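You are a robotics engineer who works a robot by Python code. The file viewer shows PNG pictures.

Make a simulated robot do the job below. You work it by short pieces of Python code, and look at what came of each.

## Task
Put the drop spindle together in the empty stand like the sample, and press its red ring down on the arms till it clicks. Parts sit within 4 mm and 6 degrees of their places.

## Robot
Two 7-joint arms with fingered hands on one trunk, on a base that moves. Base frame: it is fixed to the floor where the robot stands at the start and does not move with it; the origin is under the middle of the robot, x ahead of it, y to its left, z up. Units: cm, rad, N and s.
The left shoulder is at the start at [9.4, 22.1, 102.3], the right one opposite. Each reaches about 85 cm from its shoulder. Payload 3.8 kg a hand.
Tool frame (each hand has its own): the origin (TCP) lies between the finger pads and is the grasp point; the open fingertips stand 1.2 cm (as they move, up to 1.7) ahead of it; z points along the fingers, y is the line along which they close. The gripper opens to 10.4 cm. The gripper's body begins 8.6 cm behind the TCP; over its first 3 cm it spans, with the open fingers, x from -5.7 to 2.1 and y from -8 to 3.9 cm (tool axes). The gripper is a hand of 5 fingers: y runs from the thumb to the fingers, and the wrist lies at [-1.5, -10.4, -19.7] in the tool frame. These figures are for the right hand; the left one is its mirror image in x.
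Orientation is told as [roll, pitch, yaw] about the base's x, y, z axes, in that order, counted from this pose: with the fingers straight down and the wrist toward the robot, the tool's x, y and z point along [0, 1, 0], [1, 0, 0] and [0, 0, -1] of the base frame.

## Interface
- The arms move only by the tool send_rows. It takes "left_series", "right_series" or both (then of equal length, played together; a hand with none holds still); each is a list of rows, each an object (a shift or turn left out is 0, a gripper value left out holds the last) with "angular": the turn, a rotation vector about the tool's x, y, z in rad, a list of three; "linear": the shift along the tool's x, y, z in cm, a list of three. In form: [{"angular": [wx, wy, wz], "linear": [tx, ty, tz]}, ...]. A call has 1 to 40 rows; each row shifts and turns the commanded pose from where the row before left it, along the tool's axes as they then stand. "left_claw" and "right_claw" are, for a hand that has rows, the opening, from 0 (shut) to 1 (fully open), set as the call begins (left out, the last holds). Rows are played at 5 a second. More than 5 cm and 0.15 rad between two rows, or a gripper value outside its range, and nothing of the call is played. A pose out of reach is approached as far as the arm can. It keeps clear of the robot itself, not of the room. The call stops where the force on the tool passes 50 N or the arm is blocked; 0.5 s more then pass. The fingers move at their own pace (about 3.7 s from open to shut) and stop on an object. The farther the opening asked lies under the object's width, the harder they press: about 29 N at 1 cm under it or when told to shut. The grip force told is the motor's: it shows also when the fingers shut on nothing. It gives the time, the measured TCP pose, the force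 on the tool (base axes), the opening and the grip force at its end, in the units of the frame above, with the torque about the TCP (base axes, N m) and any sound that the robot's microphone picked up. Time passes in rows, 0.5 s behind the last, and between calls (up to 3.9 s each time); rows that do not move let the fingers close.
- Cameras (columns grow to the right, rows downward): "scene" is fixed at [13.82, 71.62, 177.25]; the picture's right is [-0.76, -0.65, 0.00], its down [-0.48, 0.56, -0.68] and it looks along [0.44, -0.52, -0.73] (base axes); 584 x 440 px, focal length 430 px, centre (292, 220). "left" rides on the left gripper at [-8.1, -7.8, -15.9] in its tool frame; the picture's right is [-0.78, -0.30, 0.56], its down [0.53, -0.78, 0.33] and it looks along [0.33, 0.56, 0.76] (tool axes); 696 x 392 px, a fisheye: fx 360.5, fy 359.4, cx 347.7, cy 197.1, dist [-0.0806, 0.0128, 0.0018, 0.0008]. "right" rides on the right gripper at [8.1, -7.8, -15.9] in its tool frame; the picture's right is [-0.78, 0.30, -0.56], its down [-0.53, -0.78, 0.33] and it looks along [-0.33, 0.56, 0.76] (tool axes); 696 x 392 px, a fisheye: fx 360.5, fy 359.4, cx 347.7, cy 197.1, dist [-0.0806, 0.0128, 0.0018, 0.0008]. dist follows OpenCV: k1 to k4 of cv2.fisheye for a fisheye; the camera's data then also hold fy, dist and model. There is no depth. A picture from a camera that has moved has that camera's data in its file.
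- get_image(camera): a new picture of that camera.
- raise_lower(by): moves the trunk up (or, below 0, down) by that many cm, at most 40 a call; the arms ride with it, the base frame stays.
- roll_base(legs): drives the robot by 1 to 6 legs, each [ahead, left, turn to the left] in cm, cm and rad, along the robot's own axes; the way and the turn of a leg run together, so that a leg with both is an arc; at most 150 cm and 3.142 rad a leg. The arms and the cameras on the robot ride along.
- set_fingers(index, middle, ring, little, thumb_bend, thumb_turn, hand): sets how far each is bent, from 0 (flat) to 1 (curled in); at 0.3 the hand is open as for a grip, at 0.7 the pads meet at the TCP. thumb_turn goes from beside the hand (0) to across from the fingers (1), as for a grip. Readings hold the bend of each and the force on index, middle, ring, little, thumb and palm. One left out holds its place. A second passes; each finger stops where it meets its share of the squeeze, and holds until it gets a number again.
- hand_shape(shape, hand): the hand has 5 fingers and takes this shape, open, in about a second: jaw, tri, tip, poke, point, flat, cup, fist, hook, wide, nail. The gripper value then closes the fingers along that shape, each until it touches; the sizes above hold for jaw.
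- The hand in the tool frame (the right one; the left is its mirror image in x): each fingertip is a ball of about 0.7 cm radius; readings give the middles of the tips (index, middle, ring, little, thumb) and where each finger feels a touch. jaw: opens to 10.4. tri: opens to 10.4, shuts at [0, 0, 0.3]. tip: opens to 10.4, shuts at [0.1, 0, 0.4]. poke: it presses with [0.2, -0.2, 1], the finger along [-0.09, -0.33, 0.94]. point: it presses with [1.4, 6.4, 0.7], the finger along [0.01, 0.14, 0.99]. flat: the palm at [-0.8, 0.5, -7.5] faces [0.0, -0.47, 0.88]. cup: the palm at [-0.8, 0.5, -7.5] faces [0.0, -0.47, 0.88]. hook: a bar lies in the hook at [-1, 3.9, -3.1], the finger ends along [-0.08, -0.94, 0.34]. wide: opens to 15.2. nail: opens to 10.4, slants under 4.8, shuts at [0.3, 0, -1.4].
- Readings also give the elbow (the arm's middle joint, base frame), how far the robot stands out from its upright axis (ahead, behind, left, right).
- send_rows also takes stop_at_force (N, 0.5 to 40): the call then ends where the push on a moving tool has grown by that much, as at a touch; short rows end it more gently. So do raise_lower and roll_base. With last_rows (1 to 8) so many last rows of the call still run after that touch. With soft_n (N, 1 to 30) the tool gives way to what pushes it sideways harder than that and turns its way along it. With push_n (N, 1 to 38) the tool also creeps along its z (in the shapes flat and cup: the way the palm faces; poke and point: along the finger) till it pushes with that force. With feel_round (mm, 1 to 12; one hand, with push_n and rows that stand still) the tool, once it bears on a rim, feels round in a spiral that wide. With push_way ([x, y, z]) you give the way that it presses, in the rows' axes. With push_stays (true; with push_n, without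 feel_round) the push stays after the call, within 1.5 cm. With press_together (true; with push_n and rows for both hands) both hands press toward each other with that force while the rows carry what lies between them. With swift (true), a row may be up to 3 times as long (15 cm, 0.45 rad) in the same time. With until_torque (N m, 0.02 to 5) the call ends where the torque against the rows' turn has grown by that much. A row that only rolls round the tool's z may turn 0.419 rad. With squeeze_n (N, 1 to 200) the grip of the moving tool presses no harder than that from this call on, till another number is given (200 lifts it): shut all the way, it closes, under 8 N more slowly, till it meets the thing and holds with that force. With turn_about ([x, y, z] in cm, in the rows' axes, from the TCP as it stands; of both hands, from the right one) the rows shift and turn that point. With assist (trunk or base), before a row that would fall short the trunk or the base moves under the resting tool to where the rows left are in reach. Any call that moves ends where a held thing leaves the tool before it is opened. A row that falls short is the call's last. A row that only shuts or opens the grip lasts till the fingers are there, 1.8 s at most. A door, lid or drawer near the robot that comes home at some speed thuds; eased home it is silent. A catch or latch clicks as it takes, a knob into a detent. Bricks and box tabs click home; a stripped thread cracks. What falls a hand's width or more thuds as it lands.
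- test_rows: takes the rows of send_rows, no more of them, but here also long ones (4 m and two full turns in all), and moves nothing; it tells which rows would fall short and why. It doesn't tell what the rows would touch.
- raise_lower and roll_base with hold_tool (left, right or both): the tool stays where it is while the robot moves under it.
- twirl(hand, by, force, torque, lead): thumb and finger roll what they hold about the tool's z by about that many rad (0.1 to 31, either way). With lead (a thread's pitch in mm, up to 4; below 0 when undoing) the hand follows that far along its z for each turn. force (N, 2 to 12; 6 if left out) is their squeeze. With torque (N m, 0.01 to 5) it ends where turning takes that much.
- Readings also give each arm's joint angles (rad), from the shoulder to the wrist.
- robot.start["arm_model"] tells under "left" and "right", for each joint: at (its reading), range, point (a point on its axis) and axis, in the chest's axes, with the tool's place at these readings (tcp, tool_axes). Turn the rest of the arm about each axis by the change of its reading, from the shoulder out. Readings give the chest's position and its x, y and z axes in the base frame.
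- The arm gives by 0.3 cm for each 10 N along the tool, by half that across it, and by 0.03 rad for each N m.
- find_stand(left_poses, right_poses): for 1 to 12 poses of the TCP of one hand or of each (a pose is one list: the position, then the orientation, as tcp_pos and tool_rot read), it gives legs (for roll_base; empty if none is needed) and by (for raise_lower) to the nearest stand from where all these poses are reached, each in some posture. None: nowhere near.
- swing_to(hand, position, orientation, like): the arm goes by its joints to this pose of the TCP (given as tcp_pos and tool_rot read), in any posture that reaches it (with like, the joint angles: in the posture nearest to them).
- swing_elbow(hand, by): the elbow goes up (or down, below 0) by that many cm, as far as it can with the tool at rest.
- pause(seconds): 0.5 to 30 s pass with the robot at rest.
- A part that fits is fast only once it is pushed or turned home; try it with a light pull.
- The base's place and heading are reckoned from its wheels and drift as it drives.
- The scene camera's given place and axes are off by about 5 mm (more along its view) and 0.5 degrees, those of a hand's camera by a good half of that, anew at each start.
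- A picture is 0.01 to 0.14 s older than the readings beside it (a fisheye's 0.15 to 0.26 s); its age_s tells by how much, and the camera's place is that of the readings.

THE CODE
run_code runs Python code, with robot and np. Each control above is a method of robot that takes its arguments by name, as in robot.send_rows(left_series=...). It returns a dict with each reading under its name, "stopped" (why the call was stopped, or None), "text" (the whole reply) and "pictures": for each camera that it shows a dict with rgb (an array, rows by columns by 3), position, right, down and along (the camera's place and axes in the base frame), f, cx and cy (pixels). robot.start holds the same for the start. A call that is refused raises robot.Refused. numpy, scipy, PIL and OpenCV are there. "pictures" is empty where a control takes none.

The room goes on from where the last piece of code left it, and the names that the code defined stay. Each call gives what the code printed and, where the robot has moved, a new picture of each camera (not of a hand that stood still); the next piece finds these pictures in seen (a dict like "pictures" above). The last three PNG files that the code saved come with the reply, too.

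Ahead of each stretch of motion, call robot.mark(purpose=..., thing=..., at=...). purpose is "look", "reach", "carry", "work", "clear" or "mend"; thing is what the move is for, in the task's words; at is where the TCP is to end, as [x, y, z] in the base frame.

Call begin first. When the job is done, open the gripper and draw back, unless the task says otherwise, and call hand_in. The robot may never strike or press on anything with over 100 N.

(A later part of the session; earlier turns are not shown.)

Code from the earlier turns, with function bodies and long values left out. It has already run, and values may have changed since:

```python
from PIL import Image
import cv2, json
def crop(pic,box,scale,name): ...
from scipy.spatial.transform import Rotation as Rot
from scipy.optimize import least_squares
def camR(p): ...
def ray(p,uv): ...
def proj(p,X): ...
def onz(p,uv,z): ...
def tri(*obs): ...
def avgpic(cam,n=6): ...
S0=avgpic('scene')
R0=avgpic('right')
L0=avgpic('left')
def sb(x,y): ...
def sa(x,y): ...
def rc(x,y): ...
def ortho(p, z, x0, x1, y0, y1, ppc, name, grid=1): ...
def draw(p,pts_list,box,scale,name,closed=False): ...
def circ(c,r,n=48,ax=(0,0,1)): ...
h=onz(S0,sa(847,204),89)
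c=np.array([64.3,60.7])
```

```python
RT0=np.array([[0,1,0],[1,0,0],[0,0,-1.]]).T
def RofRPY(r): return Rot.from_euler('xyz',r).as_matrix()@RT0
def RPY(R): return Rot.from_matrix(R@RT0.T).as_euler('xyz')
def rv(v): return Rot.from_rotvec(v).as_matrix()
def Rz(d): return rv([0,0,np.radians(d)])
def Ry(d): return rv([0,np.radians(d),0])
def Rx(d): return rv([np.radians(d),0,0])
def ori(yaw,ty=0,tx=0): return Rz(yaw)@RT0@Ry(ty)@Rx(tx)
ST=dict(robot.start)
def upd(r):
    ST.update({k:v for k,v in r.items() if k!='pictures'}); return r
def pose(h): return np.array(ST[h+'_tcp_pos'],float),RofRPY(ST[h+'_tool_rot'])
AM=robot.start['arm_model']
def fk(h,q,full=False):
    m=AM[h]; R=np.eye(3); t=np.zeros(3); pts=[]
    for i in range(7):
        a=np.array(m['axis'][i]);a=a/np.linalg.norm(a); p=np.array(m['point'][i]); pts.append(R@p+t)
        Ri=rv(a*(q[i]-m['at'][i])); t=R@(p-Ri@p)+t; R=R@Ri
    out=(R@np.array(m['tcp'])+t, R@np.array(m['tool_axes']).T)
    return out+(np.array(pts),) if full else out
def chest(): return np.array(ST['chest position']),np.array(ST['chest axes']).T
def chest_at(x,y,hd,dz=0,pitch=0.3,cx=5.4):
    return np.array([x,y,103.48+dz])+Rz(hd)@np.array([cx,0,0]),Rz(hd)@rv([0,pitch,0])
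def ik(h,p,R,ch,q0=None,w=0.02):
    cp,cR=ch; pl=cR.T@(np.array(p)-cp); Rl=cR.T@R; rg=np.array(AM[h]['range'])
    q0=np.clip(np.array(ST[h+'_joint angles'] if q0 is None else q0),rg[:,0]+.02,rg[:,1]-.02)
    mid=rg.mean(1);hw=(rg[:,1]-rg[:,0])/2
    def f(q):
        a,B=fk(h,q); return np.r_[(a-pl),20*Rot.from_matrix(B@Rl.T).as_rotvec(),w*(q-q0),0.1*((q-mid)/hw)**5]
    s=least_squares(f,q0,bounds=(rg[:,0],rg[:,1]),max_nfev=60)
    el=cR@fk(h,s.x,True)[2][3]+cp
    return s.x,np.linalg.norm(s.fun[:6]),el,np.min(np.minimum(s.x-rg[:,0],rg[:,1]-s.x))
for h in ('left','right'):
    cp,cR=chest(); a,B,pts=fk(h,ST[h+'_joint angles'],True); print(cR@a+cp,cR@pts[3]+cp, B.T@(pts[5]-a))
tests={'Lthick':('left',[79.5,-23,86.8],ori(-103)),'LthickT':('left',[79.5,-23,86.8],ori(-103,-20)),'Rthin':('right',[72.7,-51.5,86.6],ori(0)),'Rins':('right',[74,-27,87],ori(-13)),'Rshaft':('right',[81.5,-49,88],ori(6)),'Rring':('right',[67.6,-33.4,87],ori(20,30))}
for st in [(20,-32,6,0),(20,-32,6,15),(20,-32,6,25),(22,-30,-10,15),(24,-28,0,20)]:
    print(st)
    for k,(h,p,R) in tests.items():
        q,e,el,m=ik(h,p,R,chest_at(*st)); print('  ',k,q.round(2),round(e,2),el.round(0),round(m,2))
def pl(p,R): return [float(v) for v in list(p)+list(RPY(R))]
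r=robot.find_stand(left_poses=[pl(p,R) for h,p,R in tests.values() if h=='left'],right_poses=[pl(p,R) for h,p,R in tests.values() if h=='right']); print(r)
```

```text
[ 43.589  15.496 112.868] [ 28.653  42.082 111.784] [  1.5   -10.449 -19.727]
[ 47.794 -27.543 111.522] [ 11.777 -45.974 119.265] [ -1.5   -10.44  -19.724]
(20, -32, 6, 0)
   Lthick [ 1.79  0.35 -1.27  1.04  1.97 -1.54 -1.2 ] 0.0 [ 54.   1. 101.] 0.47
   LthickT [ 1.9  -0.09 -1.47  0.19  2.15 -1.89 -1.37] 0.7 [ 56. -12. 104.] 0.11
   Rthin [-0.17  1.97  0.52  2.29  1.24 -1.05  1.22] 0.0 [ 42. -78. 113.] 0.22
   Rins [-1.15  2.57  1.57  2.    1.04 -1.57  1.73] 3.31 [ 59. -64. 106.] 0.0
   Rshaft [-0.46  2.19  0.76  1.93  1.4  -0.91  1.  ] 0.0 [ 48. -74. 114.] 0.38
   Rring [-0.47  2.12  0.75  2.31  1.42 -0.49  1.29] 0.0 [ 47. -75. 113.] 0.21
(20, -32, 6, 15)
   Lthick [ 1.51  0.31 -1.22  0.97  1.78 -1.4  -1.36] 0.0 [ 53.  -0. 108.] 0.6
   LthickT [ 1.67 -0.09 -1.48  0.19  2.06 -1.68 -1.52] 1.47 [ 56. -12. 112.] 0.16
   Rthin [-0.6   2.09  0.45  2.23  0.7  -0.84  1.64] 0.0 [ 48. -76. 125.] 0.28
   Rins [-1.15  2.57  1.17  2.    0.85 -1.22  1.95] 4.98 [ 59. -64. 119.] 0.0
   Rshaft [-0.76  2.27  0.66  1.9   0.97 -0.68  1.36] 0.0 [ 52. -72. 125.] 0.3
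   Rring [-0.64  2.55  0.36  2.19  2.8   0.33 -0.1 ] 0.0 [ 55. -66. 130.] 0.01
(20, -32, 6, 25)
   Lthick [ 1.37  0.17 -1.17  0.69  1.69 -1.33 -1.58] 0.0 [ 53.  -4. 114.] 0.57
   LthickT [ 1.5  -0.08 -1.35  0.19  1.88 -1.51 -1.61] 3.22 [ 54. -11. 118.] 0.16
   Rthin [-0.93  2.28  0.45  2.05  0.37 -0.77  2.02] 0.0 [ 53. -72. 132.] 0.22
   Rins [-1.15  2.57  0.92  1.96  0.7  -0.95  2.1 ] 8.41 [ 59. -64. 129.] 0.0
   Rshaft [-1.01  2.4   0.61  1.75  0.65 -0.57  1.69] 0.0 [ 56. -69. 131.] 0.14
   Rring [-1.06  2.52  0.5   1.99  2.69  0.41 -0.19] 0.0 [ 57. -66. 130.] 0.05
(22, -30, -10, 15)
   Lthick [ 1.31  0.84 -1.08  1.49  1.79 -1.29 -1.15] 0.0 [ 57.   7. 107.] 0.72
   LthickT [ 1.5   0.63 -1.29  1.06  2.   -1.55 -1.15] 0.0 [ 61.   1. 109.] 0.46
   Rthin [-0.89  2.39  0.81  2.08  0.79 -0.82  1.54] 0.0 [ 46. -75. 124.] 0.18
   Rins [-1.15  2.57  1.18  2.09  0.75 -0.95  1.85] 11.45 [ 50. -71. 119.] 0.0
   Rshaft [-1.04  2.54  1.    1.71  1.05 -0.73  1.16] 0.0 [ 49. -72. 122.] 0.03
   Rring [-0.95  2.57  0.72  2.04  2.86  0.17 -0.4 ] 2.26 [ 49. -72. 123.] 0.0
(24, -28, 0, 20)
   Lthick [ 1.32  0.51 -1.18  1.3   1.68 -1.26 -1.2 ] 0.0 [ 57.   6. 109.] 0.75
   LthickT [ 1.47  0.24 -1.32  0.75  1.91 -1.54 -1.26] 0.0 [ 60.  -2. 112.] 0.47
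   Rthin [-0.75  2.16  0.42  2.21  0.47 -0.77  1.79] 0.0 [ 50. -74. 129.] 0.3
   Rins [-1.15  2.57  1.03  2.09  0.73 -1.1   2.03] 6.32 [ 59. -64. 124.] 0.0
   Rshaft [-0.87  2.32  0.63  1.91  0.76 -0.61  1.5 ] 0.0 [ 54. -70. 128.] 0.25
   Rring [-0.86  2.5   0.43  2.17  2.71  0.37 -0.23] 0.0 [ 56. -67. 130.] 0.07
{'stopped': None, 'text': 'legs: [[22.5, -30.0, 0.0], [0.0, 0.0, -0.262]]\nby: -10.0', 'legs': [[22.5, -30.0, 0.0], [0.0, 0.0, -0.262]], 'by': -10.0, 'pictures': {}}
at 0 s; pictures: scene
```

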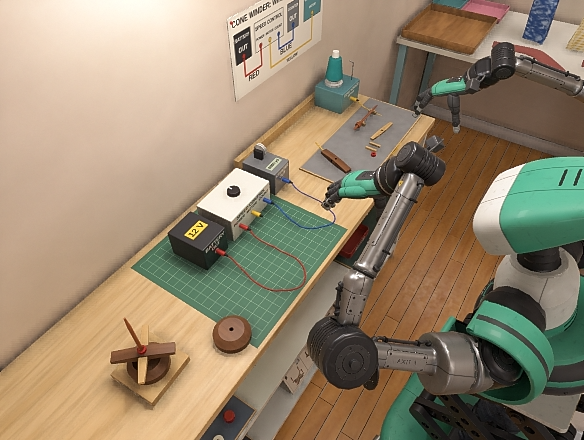

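```python
print('wheels',onz(R0,(115,372),12),onz(R0,(20,299),12),onz(L0,(668,308),12),onz(L0,(545,376),12))
print('other table',onz(S0,(397,40),75),onz(S0,(584,68),75), 'leg foot',onz(S0,(420,105),0))
print('shelf edge',tri((R0,(152,238)),(L0,(589,184))))
QN={'left':np.array([1.2,0.8,-0.9,1.7,1.5,-1.3,0.]),'right':None}
# mirror posture for right
def ikm(h,p,R,ch,n=8,seed=0):
    rg=np.array(AM[h]['range']); rs=np.random.RandomState(seed); best=None
    for i in range(n):
        q0=rs.uniform(rg[:,0],rg[:,1])*0.7; q0[1]=rs.uniform(.2,1.2); q0[0]=rs.uniform(0,2)
        q,e,el,m=ik(h,p,R,ch,q0,w=0.001)
        sc=-e*3+m-(1 if q[1]>1.5 else 0)
        if best is None or sc>best[0]: best=(sc,q,e,el,m)
    return best[1:]
tests={'Lthick':('left',[79.9,-23.2,86.8],ori(-103,-15)),'Rthin':('right',[72.7,-51.5,86.6],ori(0)),'Rins':('right',[74,-27,87],ori(-13)),'Rshaft':('right',[81.5,-49,88],ori(6)),'Rring':('right',[67.6,-33.4,87],ori(40,25)),
 'Lair':('left',[72,-30,92],ori(-65,-15)),'Rair':('right',[70,-37,92],ori(25))}
for st in [(20,-30,-12,0),(20,-30,-12,12),(20,-30,0,12)]:
    print(st)
    for k,(h,p,R) in tests.items():
        q,e,el,m=ikm(h,p,R,chest_at(*st),n=4); print('  ',k,q.round(2),round(e,2),el.round(0),round(m,2))
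print(ori(-103,-15))
```

```text
wheels [ 20.801 -18.975  12.   ] [21.733 20.179 12.   ] [ 16.859 -28.737  12.   ] [21.806 18.026 12.   ]
other table [ 118.49  -136.467   75.   ] [  33.773 -169.074   75.   ] leg foot [ 124.923 -205.61     0.   ]
shelf edge (array([ 57.77 , -14.023,  51.635]), [array([ 0.3, -0.6]), array([0.4, 0.5])])
(20, -30, -12, 0)
   Lthick [ 1.85  0.74 -1.43  1.15  2.19 -1.62 -1.04] 0.0 [ 60.   2. 102.] 0.39
   Rthin [ 1.58  0.81 -1.13  2.02  0.97 -1.46  0.9 ] 0.0 [ 41. -77.  97.] 0.49
   Rins [ 2.15  0.02 -1.7   1.58  1.2  -1.45  1.62] 0.0 [ 52. -57. 110.] 0.42
   Rshaft [ 1.86  0.6  -1.4   1.61 -2.    1.24 -2.41] 0.0 [ 47. -73. 102.] 0.59
   Rring [ 1.33  0.46 -0.9   1.86  1.38 -1.33  0.39] 0.0 [ 46. -69.  90.] 0.65
   Lair [ 1.45  0.88 -0.8   1.88  1.68 -1.41  0.06] 0.0 [57.  6. 96.] 0.6
   Rair [ 2.14  0.58 -1.57  1.96 -1.76  1.16 -2.31] 0.0 [ 46. -72. 109.] 0.55
(20, -30, -12, 12)
   Lthick [ 1.58  0.71 -1.33  1.1   2.05 -1.5  -1.17] 0.0 [ 60.   1. 108.] 0.5
   Rthin [ 0.98  0.65 -0.8   2.    0.55 -1.44  0.7 ] 0.0 [ 38. -73.  96.] 0.52
   Rins [ 1.95 -0.02 -1.86  1.56 -2.15  1.34 -1.39] 0.0 [ 54. -56. 116.] 0.38
   Rshaft [ 1.23  0.46 -0.91  1.61  0.66 -1.32  0.54] 0.0 [ 44. -69.  99.] 0.69
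   Rring [ 1.06  0.46 -0.92  1.81  1.21 -1.18  0.22] 0.0 [ 42. -68.  96.] 0.7
   Lair [ 1.09  0.87 -0.74  1.91  1.49 -1.27 -0.06] 0.0 [ 54.   7. 102.] 0.61
   Rair [ 1.53  0.56 -1.31  2.01  0.9  -1.28  0.77] 0.0 [ 46. -72. 106.] 0.51
(20, -30, 0, 12)
   Lthick [ 1.66  0.24 -1.4   0.68  2.04 -1.59 -1.31] 0.0 [ 58.  -4. 109.] 0.42
   Rthin [ 0.74  0.97 -0.57  2.18  0.61 -1.39  0.83] 0.0 [ 39. -75.  99.] 0.33
   Rins [ 0.82 -0.06 -0.76  1.78 -0.23 -1.83  0.89] 0.0 [ 46. -48.  90.] 0.18
   Rshaft [ 1.08  0.79 -0.77  1.83  0.71 -1.32  0.64] 0.0 [ 46. -71. 100.] 0.68
   Rring [ 0.77  0.64 -0.59  2.01  1.14 -1.26  0.25] 0.0 [ 42. -68.  94.] 0.5
   Lair [ 1.35  0.59 -1.02  1.69  1.51 -1.25 -0.13] 0.0 [ 52.   6. 103.] 0.76
   Rair [ 1.32  0.84 -1.09  2.21  0.85 -1.36  0.8 ] 0.0 [ 48. -72. 104.] 0.31
[[ 0.941 -0.225 -0.252]
 [-0.217 -0.974  0.058]
 [-0.259  0.    -0.966]]
at 0 s; pictures: none, as the robot has not moved
```

```python
def show(r,hs=('left','right')):
    upd(r)
    print('t',r.get('time_s'),'stopped:',r['stopped'])
    for h in hs:
        if h+'_tcp_pos' in r: print(h,r[h+'_tcp_pos'],r[h+'_tool_rot'],'F',r[h+'_contact_force'],'T',r[h+'_ft_torque'],'w',r[h+'_grip_width'],'gf',r[h+'_finger_force'],r[h+'_finger forces'])
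    for k in r:
        if k not in robot.start: print('  >>',k,r[k])
def leg_to(x,y,hd):
    x0,y0,h0=ST['robot x, y, heading']; th=np.radians(hd)-h0
    d=rv([0,0,-h0])[:2,:2]@np.array([x-x0,y-y0])
    if abs(th)>1e-4:
        V=np.array([[np.sin(th)/th,-(1-np.cos(th))/th],[(1-np.cos(th))/th,np.sin(th)/th]]); d=np.linalg.solve(V,d)
    return [float(d[0]),float(d[1]),float(th)]
robot.mark(purpose='reach',thing='the spindle arms on the tray',at=[66,-24,112])
r=robot.raise_lower(by=12,hold_tool='both');show(r)
r=robot.roll_base(legs=[leg_to(21,-31,-11)]);show(r);print(r['text'])
```

```text
t 2.5 stopped: None
left [43.82, 15.7, 112.72] [-0.002, 0.002, 0.0] F [0.4, -0.3, 0.0] T [-0.03, -0.02, -0.03] w 10.35 gf 0.0 [0.1, 0.0, 0.0, 0.1, 0.1, 0.0]
right [47.9, -27.58, 111.51] [0.0, 0.003, -0.001] F [-0.3, 0.8, -0.2] T [0.02, 0.01, -0.01] w 10.38 gf 0.1 [0.0, 0.1, 0.1, 0.0, 0.1, 0.0]
t 5.5 stopped: None
left [66.57, -24.54, 112.68] [0.001, 0.002, -0.19] F [-0.6, -0.3, -0.5] T [-0.02, -0.01, -0.03] w 10.35 gf 0.0 [0.0, 0.0, 0.0, 0.0, 0.0, 0.0]
right [62.41, -67.55, 111.29] [0.0, 0.001, -0.189] F [0.3, 0.5, 0.3] T [-0.01, 0.02, -0.01] w 10.38 gf 0.1 [0.1, 0.0, 0.0, 0.0, 0.0, 0.0]
time_s: 5.5
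left_tcp_pos: [66.57, -24.54, 112.68]
left_tool_rot: [0.001, 0.002, -0.19]
left_contact_force: [-0.6, -0.3, -0.5]
left_ft_torque: [-0.02, -0.01, -0.03]
left_grip_width: 10.35
left_finger_force: 0.0
left_shape: jaw
left_bend: [0.3, 0.3, 0.3, 0.3, 0.3, 0.97]
left_finger forces: [0.0, 0.0, 0.0, 0.0, 0.0, 0.0]
left_fingertips: [[-0.59, 5.76, 0.3], [1.13, 5.83, 0.39], [2.69, 6.02, 0.09], [4.35, 5.69, -1.92], [-0.01, -5.91, 0.12]]
left_joint angles: [1.859, 1.007, -1.178, 2.206, 1.351, -1.698, 1.133]
left_elbow: [51.02, 8.84, 119.73]
right_tcp_pos: [62.41, -67.55, 111.29]
right_tool_rot: [0.0, 0.001, -0.189]
right_contact_force: [0.3, 0.5, 0.3]
right_ft_torque: [-0.01, 0.02, -0.01]
right_grip_width: 10.38
right_finger_force: 0.1
right_shape: jaw
right_bend: [0.3, 0.3, 0.3, 0.3, 0.3, 0.97]
right_finger forces: [0.1, 0.0, 0.0, 0.0, 0.0, 0.0]
right_fingertips: [[0.59, 5.86, 0.27], [-1.08, 5.94, 0.42], [-2.77, 5.87, 0.0], [-4.32, 5.68, -1.86], [-0.03, -5.94, 0.19]]
right_joint angles: [-0.021, 2.089, 0.436, 2.075, 1.705, -1.035, 0.777]
right_elbow: [21.19, -79.36, 130.83]
trunk travel left (down, up): [-23.6, 22.1]
robot x, y, heading: [20.62, -31.51, -0.187]
stands out: [55.5, 32.4, 52.3, 54.9]
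chest position: [21.51, -31.82, 116.4]
chest axes: [[0.9738, -0.1874, -0.129], [0.1891, 0.982, 0.0007], [0.1266, -0.0251, 0.9916]]
at 5 s; pictures: scene, right, left
```

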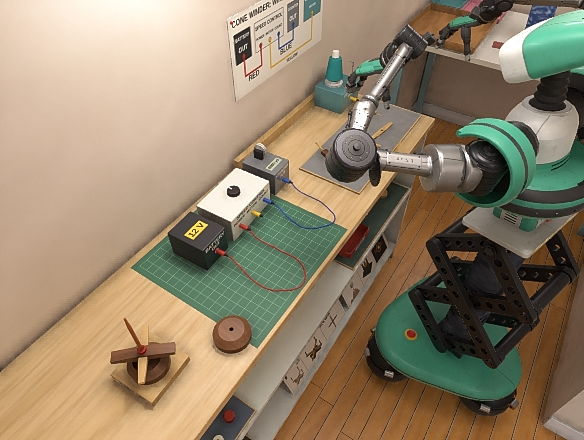

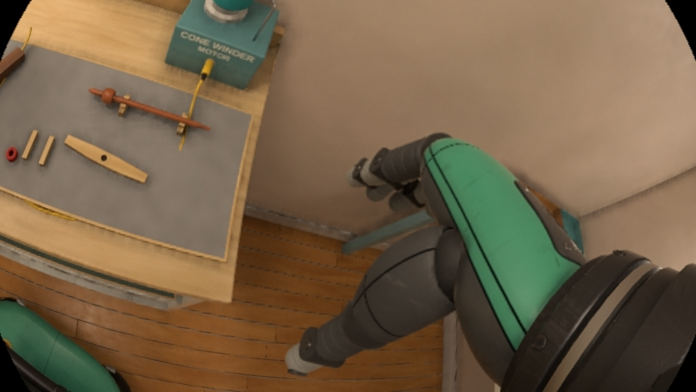

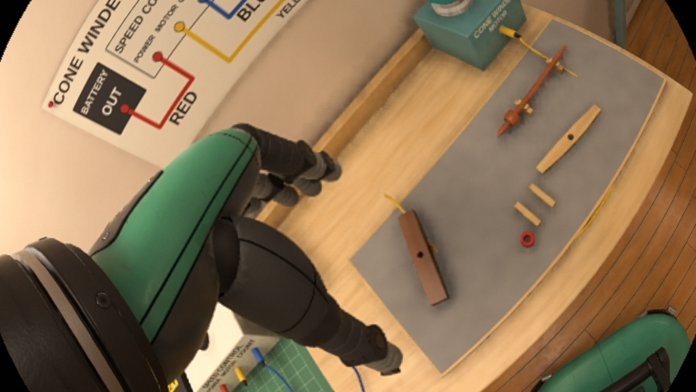

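```python
def snap(cam,n=6):
    p=avgpic(cam,n)
    p['poses']={h:pose(h) for h in ('left','right')}; p['cam']=cam; p['tips']={h:np.array(ST[h+'_fingertips']) for h in ('left','right')}
    return p
R1=snap('right');L1=snap('left');S1=snap('scene')
crop(R1,(0,70,230,200),6,'a.png');crop(L1,(470,30,630,260),5,'b.png');crop(L1,(370,180,480,320),8,'c.png')
```

```text
at 5 s; pictures: a.png, b.png, c.png
```

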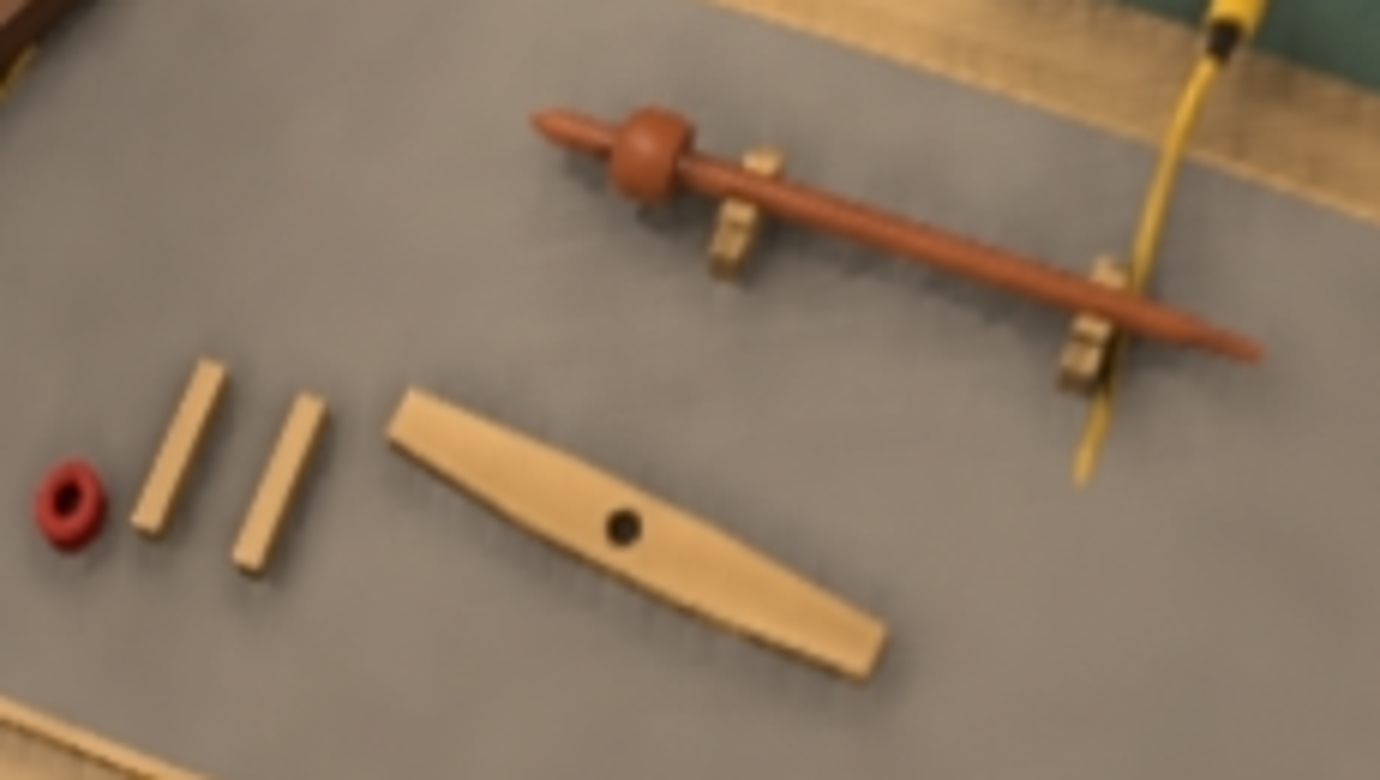

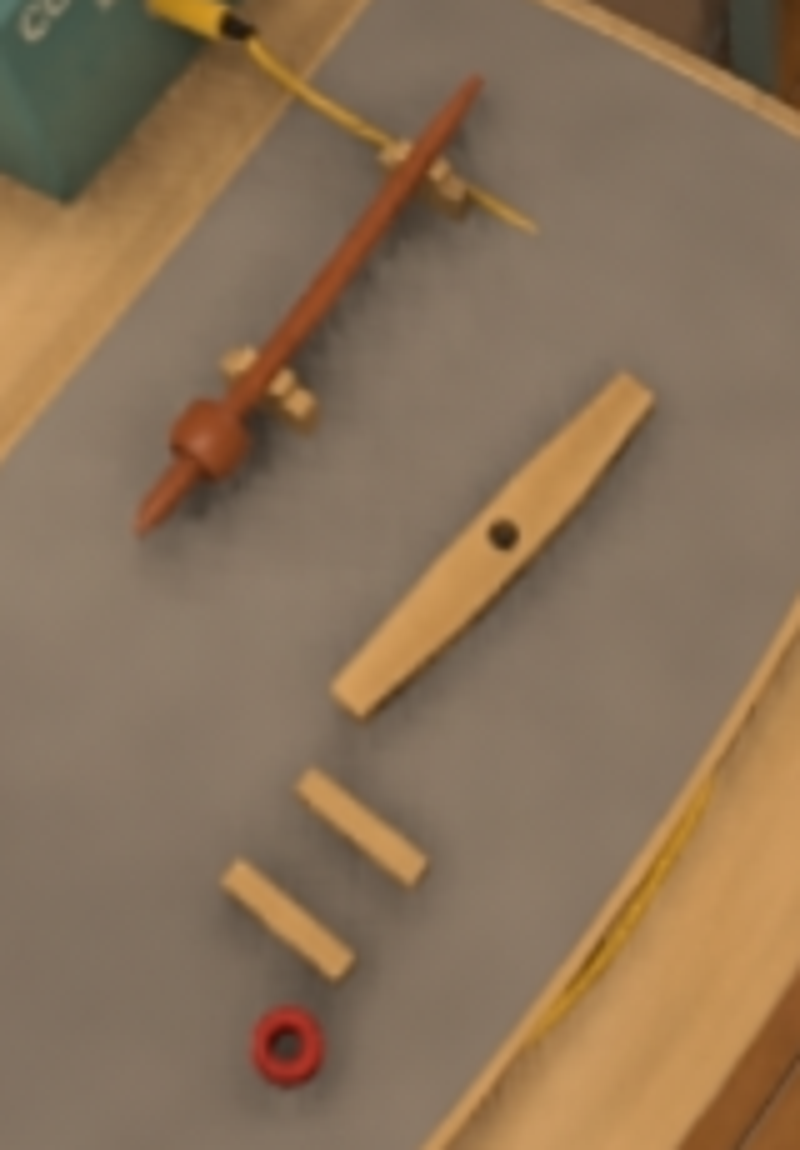

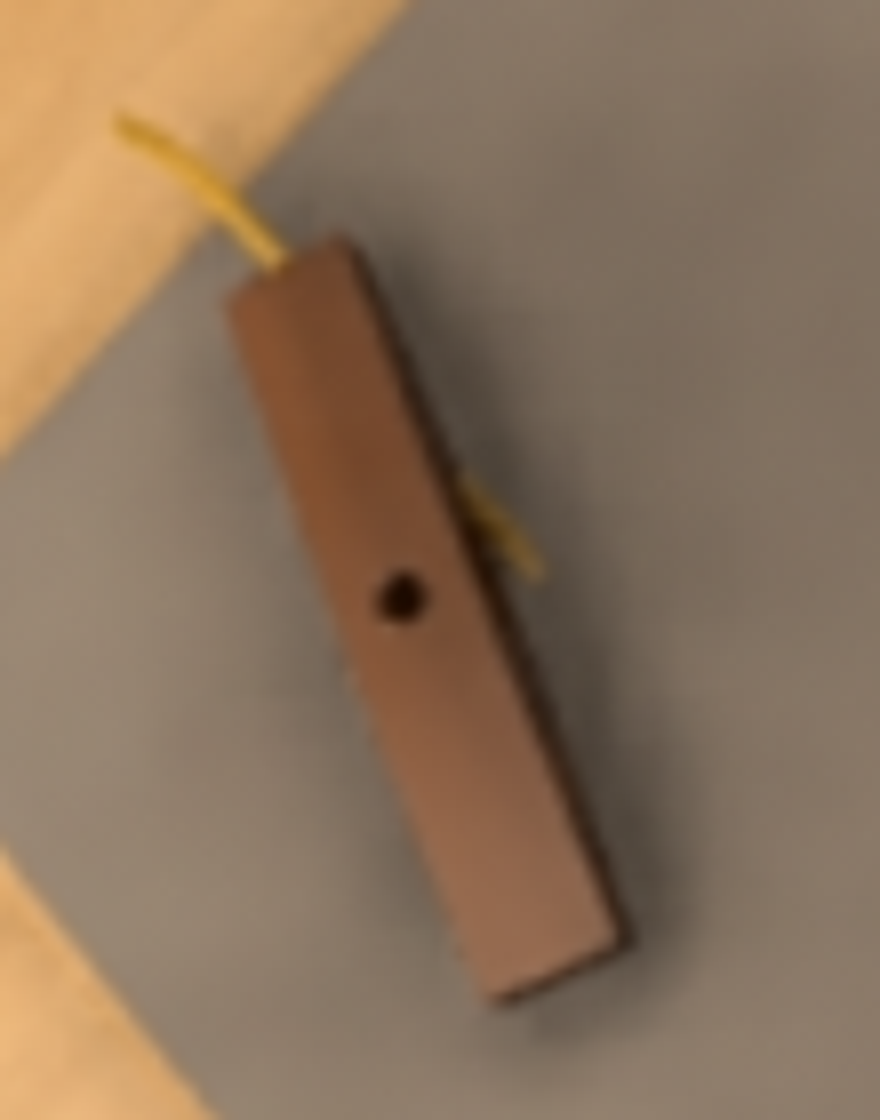

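```python
def cv_(box,s): return lambda x,y:(box[0]+x/s,box[1]+y/s)
a=cv_((0,70),6);b=cv_((470,30),5);c=cv_((370,180),8)
F={'thin_hole':[(R1,a(624,526)),(L1,b(504,535))],
'thin_LF':[(R1,a(413,386)),(L1,b(330,692))],'thin_LN':[(R1,a(386,432)),(L1,b(361,718))],
'thin_RF':[(R1,a(889,630)),(L1,b(625,371))],'thin_RN':[(R1,a(866,678)),(L1,b(656,397))],
'sh_bot':[(R1,a(531,120)),(L1,b(138,534))],'sh_tip':[(R1,a(1264,353)),(L1,b(479,76))],'bulb':[(R1,a(651,154)),(L1,b(210,440))],
'ring':[(R1,a(67,499)),(L1,b(286,1044))],'stick1':[(R1,a(180,443)),(L1,b(287,918))],'stick2':[(R1,a(280,481)),(L1,b(361,826))]}
for k,v in F.items(): print(k,*tri(*v))
print('thick hole',onz(L1,c(401,598),87.5))
for p in [(222,300),(345,232),(620,935),(490,1000)]: print(onz(L1,c(*p),87.2))
ortho(R1,86.4,62,88,-62,-16,28,'a.png',2);ortho(L1,86.4,62,88,-62,-16,28,'b.png',2);
```

```text
thin_hole [ 72.488 -47.545  87.211] [array([ 0.5, -1.1]), array([0.7, 0.8])]
thin_LF [ 73.306 -41.115  86.737] [array([ 0.3, -0.5]), array([0.3, 0.4])]
thin_LN [ 72.1   -41.151  86.913] [array([ 0.4, -0.8]), array([0.5, 0.6])]
thin_RF [ 72.861 -53.917  87.33 ] [array([ 0.6, -1.2]), array([0.8, 0.9])]
thin_RN [ 71.7   -53.875  87.375] [array([ 0.5, -1.1]), array([0.7, 0.8])]
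sh_bot [ 79.761 -40.436  87.749] [array([ 0.7, -1.4]), array([1. , 1.2])]
sh_tip [ 81.712 -58.959  88.45 ] [array([ 0.8, -1.6]), array([1. , 1.2])]
bulb [ 80.122 -43.777  87.957] [array([ 0.7, -1.4]), array([1. , 1.1])]
ring [ 67.507 -34.174  86.859] [array([ 0.3, -0.7]), array([0.5, 0.6])]
stick1 [ 69.835 -36.241  86.735] [array([ 0.4, -0.8]), array([0.5, 0.7])]
stick2 [ 70.153 -39.202  86.739] [array([ 0.4, -0.9]), array([0.6, 0.7])]
thick hole [ 75.294 -22.709  87.5  ]
[ 81.793 -23.166  87.2  ]
[ 81.162 -25.535  87.2  ]
[ 68.665 -22.382  87.2  ]
[ 69.16  -20.148  87.2  ]
at 5 s; pictures: a.png, b.png
```

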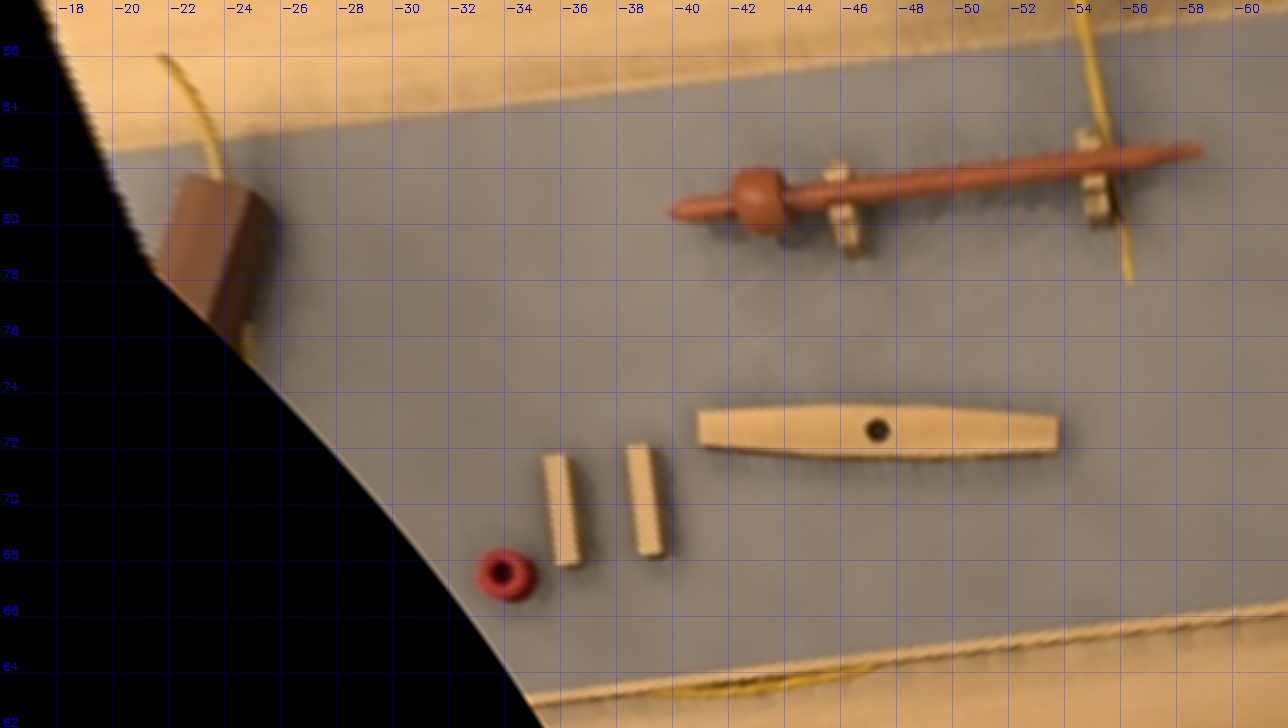

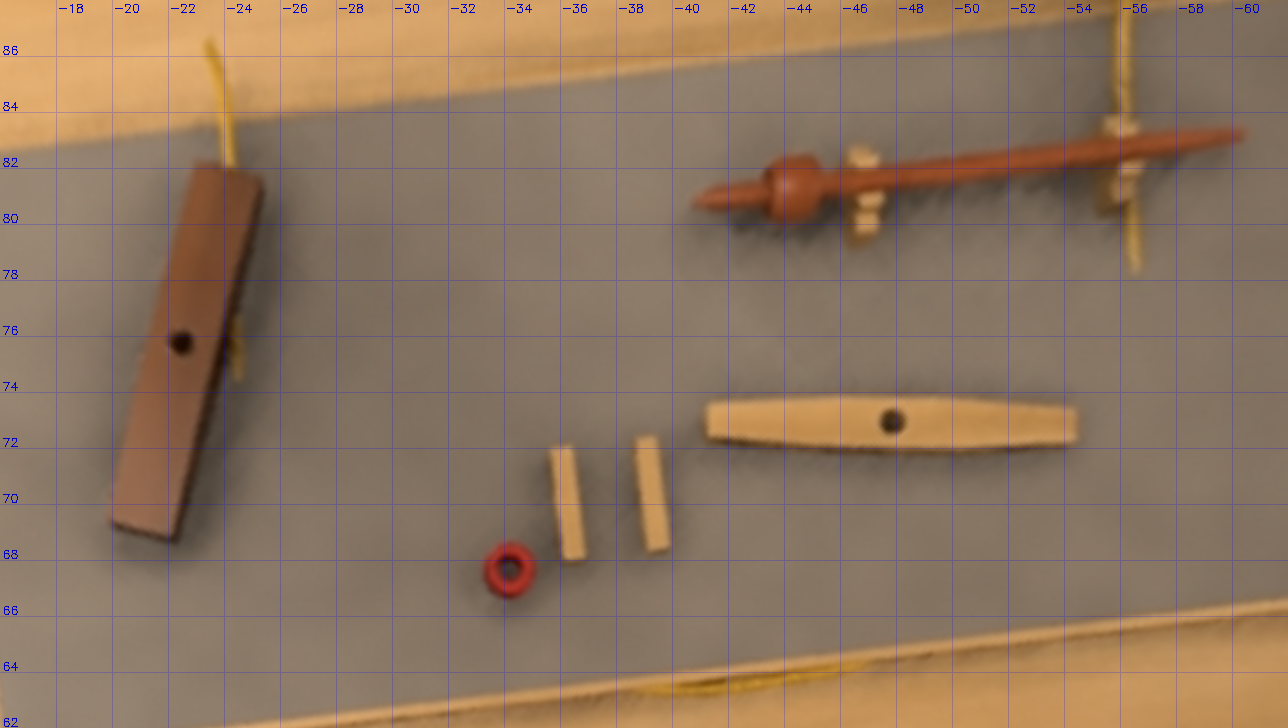

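```python
from scipy.spatial.transform import Slerp
from scipy.interpolate import PchipInterpolator
def path(p0,R0_,wps,n,ease=True):
    ps=[np.array(p0,float)]+[np.array(w[0],float) for w in wps]; Rs=[R0_]+[w[1] for w in wps]
    L=[0]
    for i in range(1,len(ps)):
        L.append(L[-1]+max(np.linalg.norm(ps[i]-ps[i-1]),25*np.linalg.norm(Rot.from_matrix(Rs[i]@Rs[i-1].T).as_rotvec()),1e-3))
    L=np.array(L)/L[-1]
    t=np.arange(1,n+1)/n
    if ease and n>=4:
        v=np.minimum(1,np.minimum(np.arange(1,n+1),np.arange(n,0,-1))/ (min(4,n/3)+.01)); t=np.cumsum(v)/v.sum()
    t=np.clip(t,0,1)
    P_=PchipInterpolator(L,np.array(ps))(t) if len(ps)>2 else ps[0]+t[:,None]*(ps[1]-ps[0])
    Q=Slerp(L,Rot.from_matrix(np.array(Rs)))(t).as_matrix()
    return P_,Q
def rows_of(p0,R0_,P_,Q):
    rows=[];p=p0;R=R0_
    for a_,B in zip(P_,Q):
        rows.append({'linear':[float(x) for x in R.T@(a_-p)],'angular':[float(x) for x in Rot.from_matrix(R.T@B).as_rotvec()]}); p,R=a_,B
    return rows
def plan(left=None,right=None,v=3.5,w=0.13,n=None,ease=True):
    W={h:(x if isinstance(x,list) else [x]) for h,x in (('left',left),('right',right)) if x is not None}
    for m in range(n or 1,41):
        out={h+'_series':rows_of(*pose(h),*path(*pose(h),x,m,ease)) for h,x in W.items()}
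        if all(np.linalg.norm(r_['linear'])<=v and np.linalg.norm(r_['angular'])<=w for s in out.values() for r_ in s): return out
    raise ValueError('too long')
def move(left=None,right=None,v=3.5,w=0.13,n=None,ease=True,hold=0,**kw):
    o=plan(left,right,v,w,n,ease)
    for k in o: o[k]+= [{} for _ in range(hold)]
    r=robot.send_rows(**o,**kw); show(r,[k[:-7] for k in o]); return r
def test(left=None,right=None,**kw):
    r=robot.test_rows(**plan(left,right,**kw)); print(r['text']); return r
test(left=[([79.9,-23.9,95],ori(-104,-15)),([79.9,-23.9,87],ori(-104,-15))])
test(right=[([72.3,-52,95],ori(-2)),([72.3,-52,87],ori(-2)),([70,-37,92],ori(25))])
for p,R in [([72.3,-52,95],ori(-2)),([72.3,-52,87],ori(-2)),([70,-37,92],ori(25)),([81,-49,88],ori(6))]:
    print(ikm('right',p,R,chest(),n=5))
print(ik('left',[79.9,-23.9,87],ori(-104,-15),chest()))
```

```text
every row is in reach
left fingertips at the last pose, as now bent (base frame): [[77.7, -29.3, 87.0], [79.3, -29.8, 86.5], [80.9, -30.3, 86.4], [82.9, -30.5, 87.9], [81.1, -18.1, 86.9]]
right hand would fall short: row 19, 20, 21, 22 (row 19: joint 1, 2 at its end (1 is at the shoulder); short by 1.1 cm and 0.017 rad; another posture of the arm reaches the last pose; with assist the robot looks for a place from which the rows are in reach)
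right fingertips at the last pose, as now bent (base frame): [[75.0, -34.0, 91.8], [75.8, -35.5, 91.7], [76.5, -37.0, 92.1], [77.0, -38.5, 94.0], [64.6, -39.5, 91.9]]
(array([ 1.463,  0.794, -1.335,  1.914, -2.232,  1.307, -2.164]), np.float64(0.0008199493794084001), array([ 39.283, -76.914, 111.281]), np.float64(0.5991935623222828))
(array([ 0.862,  0.609, -0.844,  1.871,  0.528, -1.394,  0.729]), np.float64(0.0009860724929247903), array([ 36.37 , -72.345,  98.453]), np.float64(0.6132389332073105))
(array([ 1.377,  0.513, -1.348,  1.864,  0.903, -1.206,  0.725]), np.float64(0.00046729598823543343), array([ 44.167, -70.73 , 107.993]), np.float64(0.6492113309087353))
(array([ 1.084,  0.397, -0.925,  1.453,  0.642, -1.25 ,  0.503]), np.float64(0.0004158969257174612), array([ 42.79 , -67.699, 101.253]), np.float64(0.7570721891587759))
(array([ 1.432,  0.471, -1.305,  0.699,  1.988, -1.611, -1.347]), np.float64(0.0004760801758690531), array([ 57.643,  -5.344, 109.454]), np.float64(0.39594897025781184))
at 5 s; pictures: scene
```

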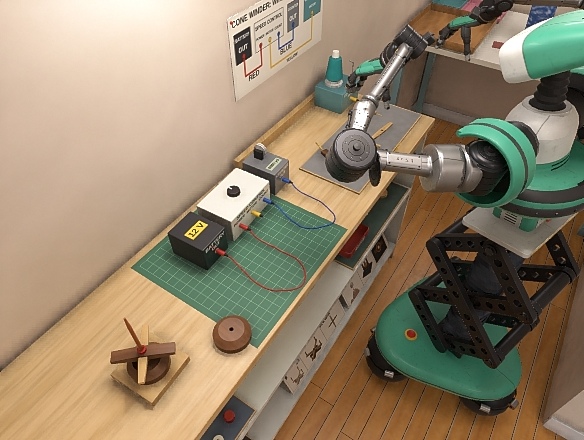

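```python
qt=ik('right',[72.3,-52,95],ori(-2),chest(),[1.1,0.75,-0.95,1.95,0.7,-1.4,0.85],w=0.1)[0]; print(qt)
q0=np.array(ST['right_joint angles']);cp,cR=chest()
pp=np.array([cR@fk('right',q0+(qt-q0)*t)[0]+cp for t in np.linspace(0,1,6)]);print(pp)
assert pp[:,2].min()>92 and pp[:,0].max()<80
robot.mark(purpose='reach',thing='the thin light arm',at=[72.3,-52,95])
r=robot.swing_to(hand='right',position=[72.3,-52,95],orientation=[float(x) for x in RPY(ori(-2))],like=[float(x) for x in qt]);show(r)
robot.mark(purpose='reach',thing='the dark slotted arm',at=[79.9,-23.9,94])
r=robot.hand_shape(shape='tri',hand='left');show(r,['left'])
r=move(left=([79.9,-23.9,94],ori(-104,-15)),left_claw=0.5)
print(ST['left_fingertips'],ST['left_bend'],ST['right_joint angles'],ST['left_joint angles'])
R2=snap('right');L2=snap('left')
```

```text
[ 1.169  0.7   -0.991  1.914  0.762 -1.465  0.832]
[[ 62.508 -67.724 111.493]
 [ 61.023 -76.289 108.249]
 [ 61.46  -77.873 102.056]
 [ 64.683 -72.898  96.51 ]
 [ 69.027 -63.377  94.078]
 [ 72.302 -51.999  95.005]]
t 8.5 stopped: None
left [66.55, -24.42, 112.72] [0.001, 0.0, -0.19] F [-0.2, -0.3, 0.2] T [-0.01, 0.01, -0.03] w 10.35 gf 0.0 [0.0, 0.0, 0.0, 0.0, 0.1, 0.1]
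right [72.38, -51.86, 95.03] [0.001, -0.001, -0.032] F [-0.5, 0.2, -0.1] T [0.01, -0.02, 0.01] w 10.38 gf 0.1 [0.0, 0.0, 0.1, 0.1, 0.1, 0.1]
t 9.4 stopped: None
left [66.55, -24.4, 112.74] [0.001, 0.0, -0.19] F [0.4, 0.1, 0.1] T [-0.01, 0.01, 0.01] w 10.2 gf 0.1 [0.0, 0.1, 0.1, 0.0, 0.0, 0.0]
t 13.1 stopped: None
left [79.75, -23.82, 94.02] [-0.263, -0.002, -1.815] F [-0.3, -0.2, 0.8] T [0.03, 0.01, 0.0] w 5.14 gf 0.0 [0.0, 0.0, 0.1, 0.1, 0.0, 0.0]
  >> left joints allow a turn about the tool's z of [0.175, -3.491]
[[-0.88, 3.29, 0.38], [0.99, 3.22, 0.44], [2.47, -0.65, -5.5], [3.6, -0.68, -6.2], [-0.05, -3.3, 0.34]] [0.5, 0.5, 0.95, 0.96, 0.5, 1.0] [1.148, 0.693, -0.967, 1.908, 0.754, -1.466, 0.813] [1.489, 0.501, -1.183, 0.789, 1.932, -1.716, -1.218]
at 13 s; pictures: scene, right, left
```

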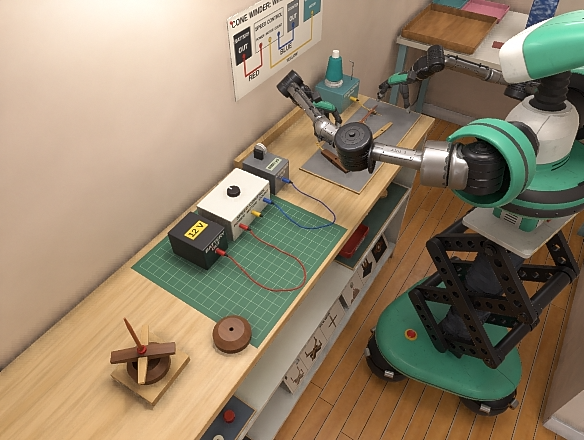

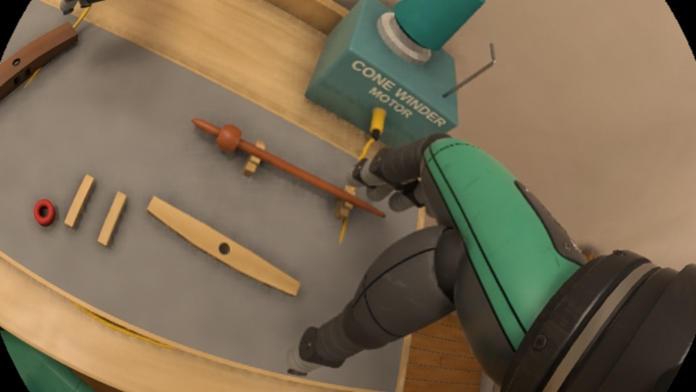

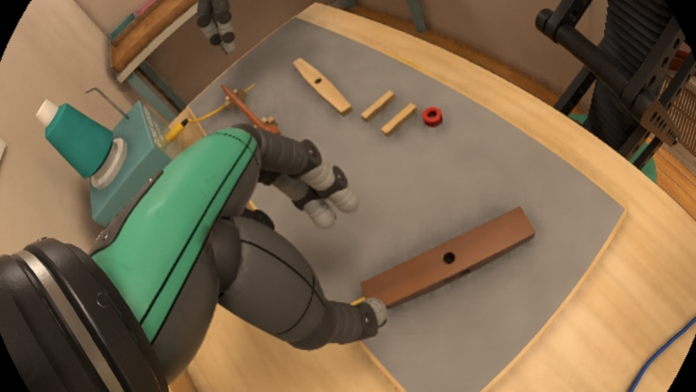

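```python
def cropg(pic,box,scale,name,gamma=1.0):
    a_=(255*(pic['rgb']/255.)**gamma).astype(np.uint8)
    im=Image.fromarray(a_).crop(box); im=im.resize((int(im.width*scale),int(im.height*scale)),Image.BICUBIC); im.save(name)
cropg(R2,(0,0,110,110),10,'a.png',0.6);crop(R2,(20,100,400,310),4,'b.png');cropg(L2,(350,195,550,320),7,'c.png',0.7)
```

```text
at 13 s; pictures: a.png, b.png, c.png
```

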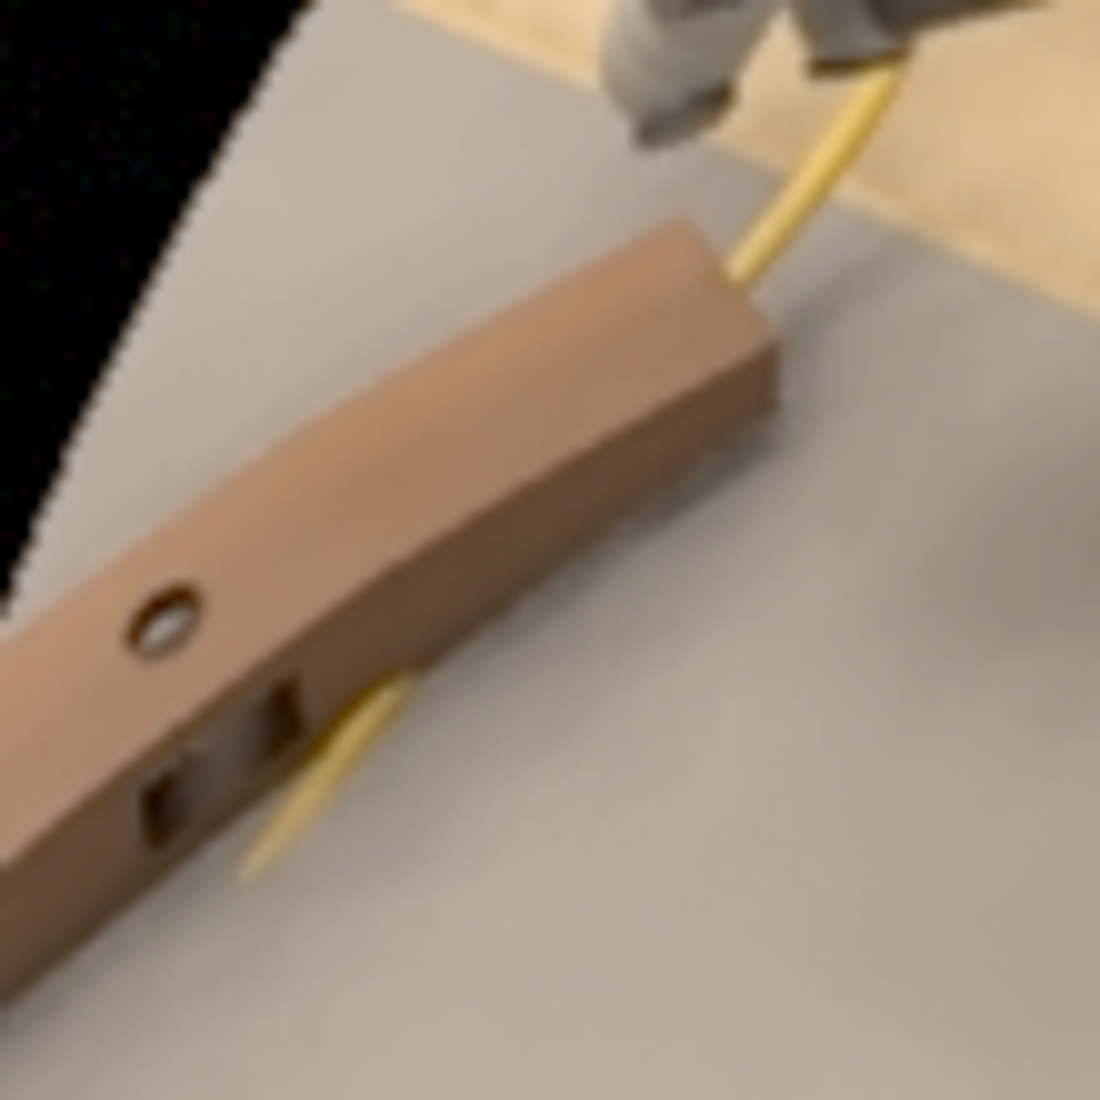

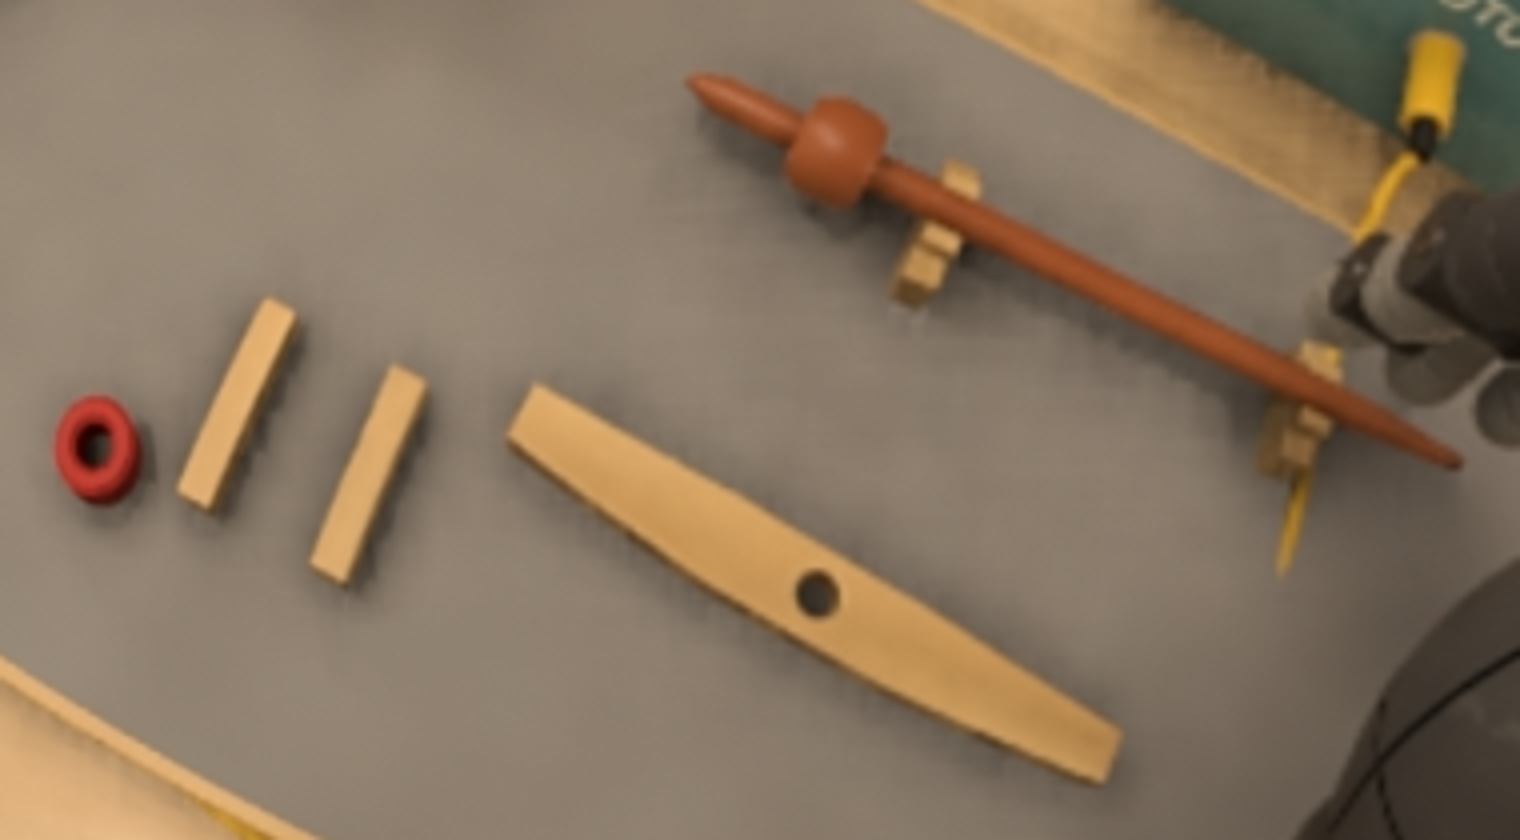

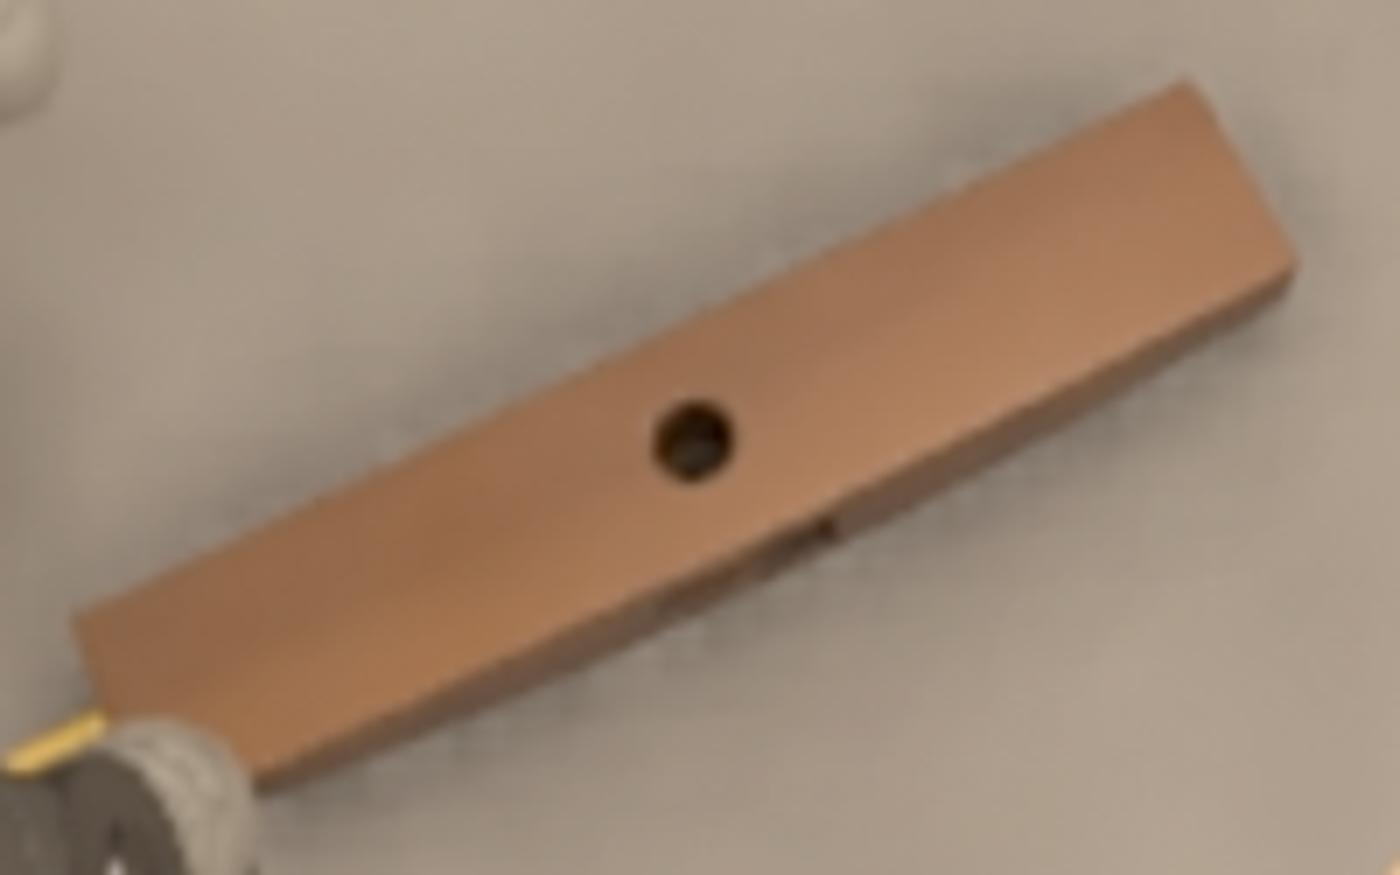

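```python
crop(L2,(205,0,465,150),6,'a.png');crop(L2,(0,0,696,392),2.2,'b.png');crop(R2,(0,0,696,392),2.2,'c.png')
for p in (L1,L2,R1,R2):
    t,R=p['poses'][p['cam']]; print(R.T@(p['position']-t), (R.T@camR(p)).T.ravel())
```

```text
[ -8.081  -7.874 -15.922] [-0.777 -0.296  0.556  0.534 -0.777  0.333  0.333  0.555  0.762]
[ -7.83   -7.603 -15.896] [-0.776 -0.297  0.557  0.536 -0.776  0.333  0.333  0.557  0.761]
[  8.08   -7.752 -15.952] [-0.777  0.295 -0.556 -0.533 -0.779  0.331 -0.335  0.553  0.763]
[  8.     -7.819 -15.972] [-0.777  0.295 -0.556 -0.533 -0.778  0.332 -0.334  0.555  0.762]
at 13 s; pictures: a.png, b.png, c.png
```

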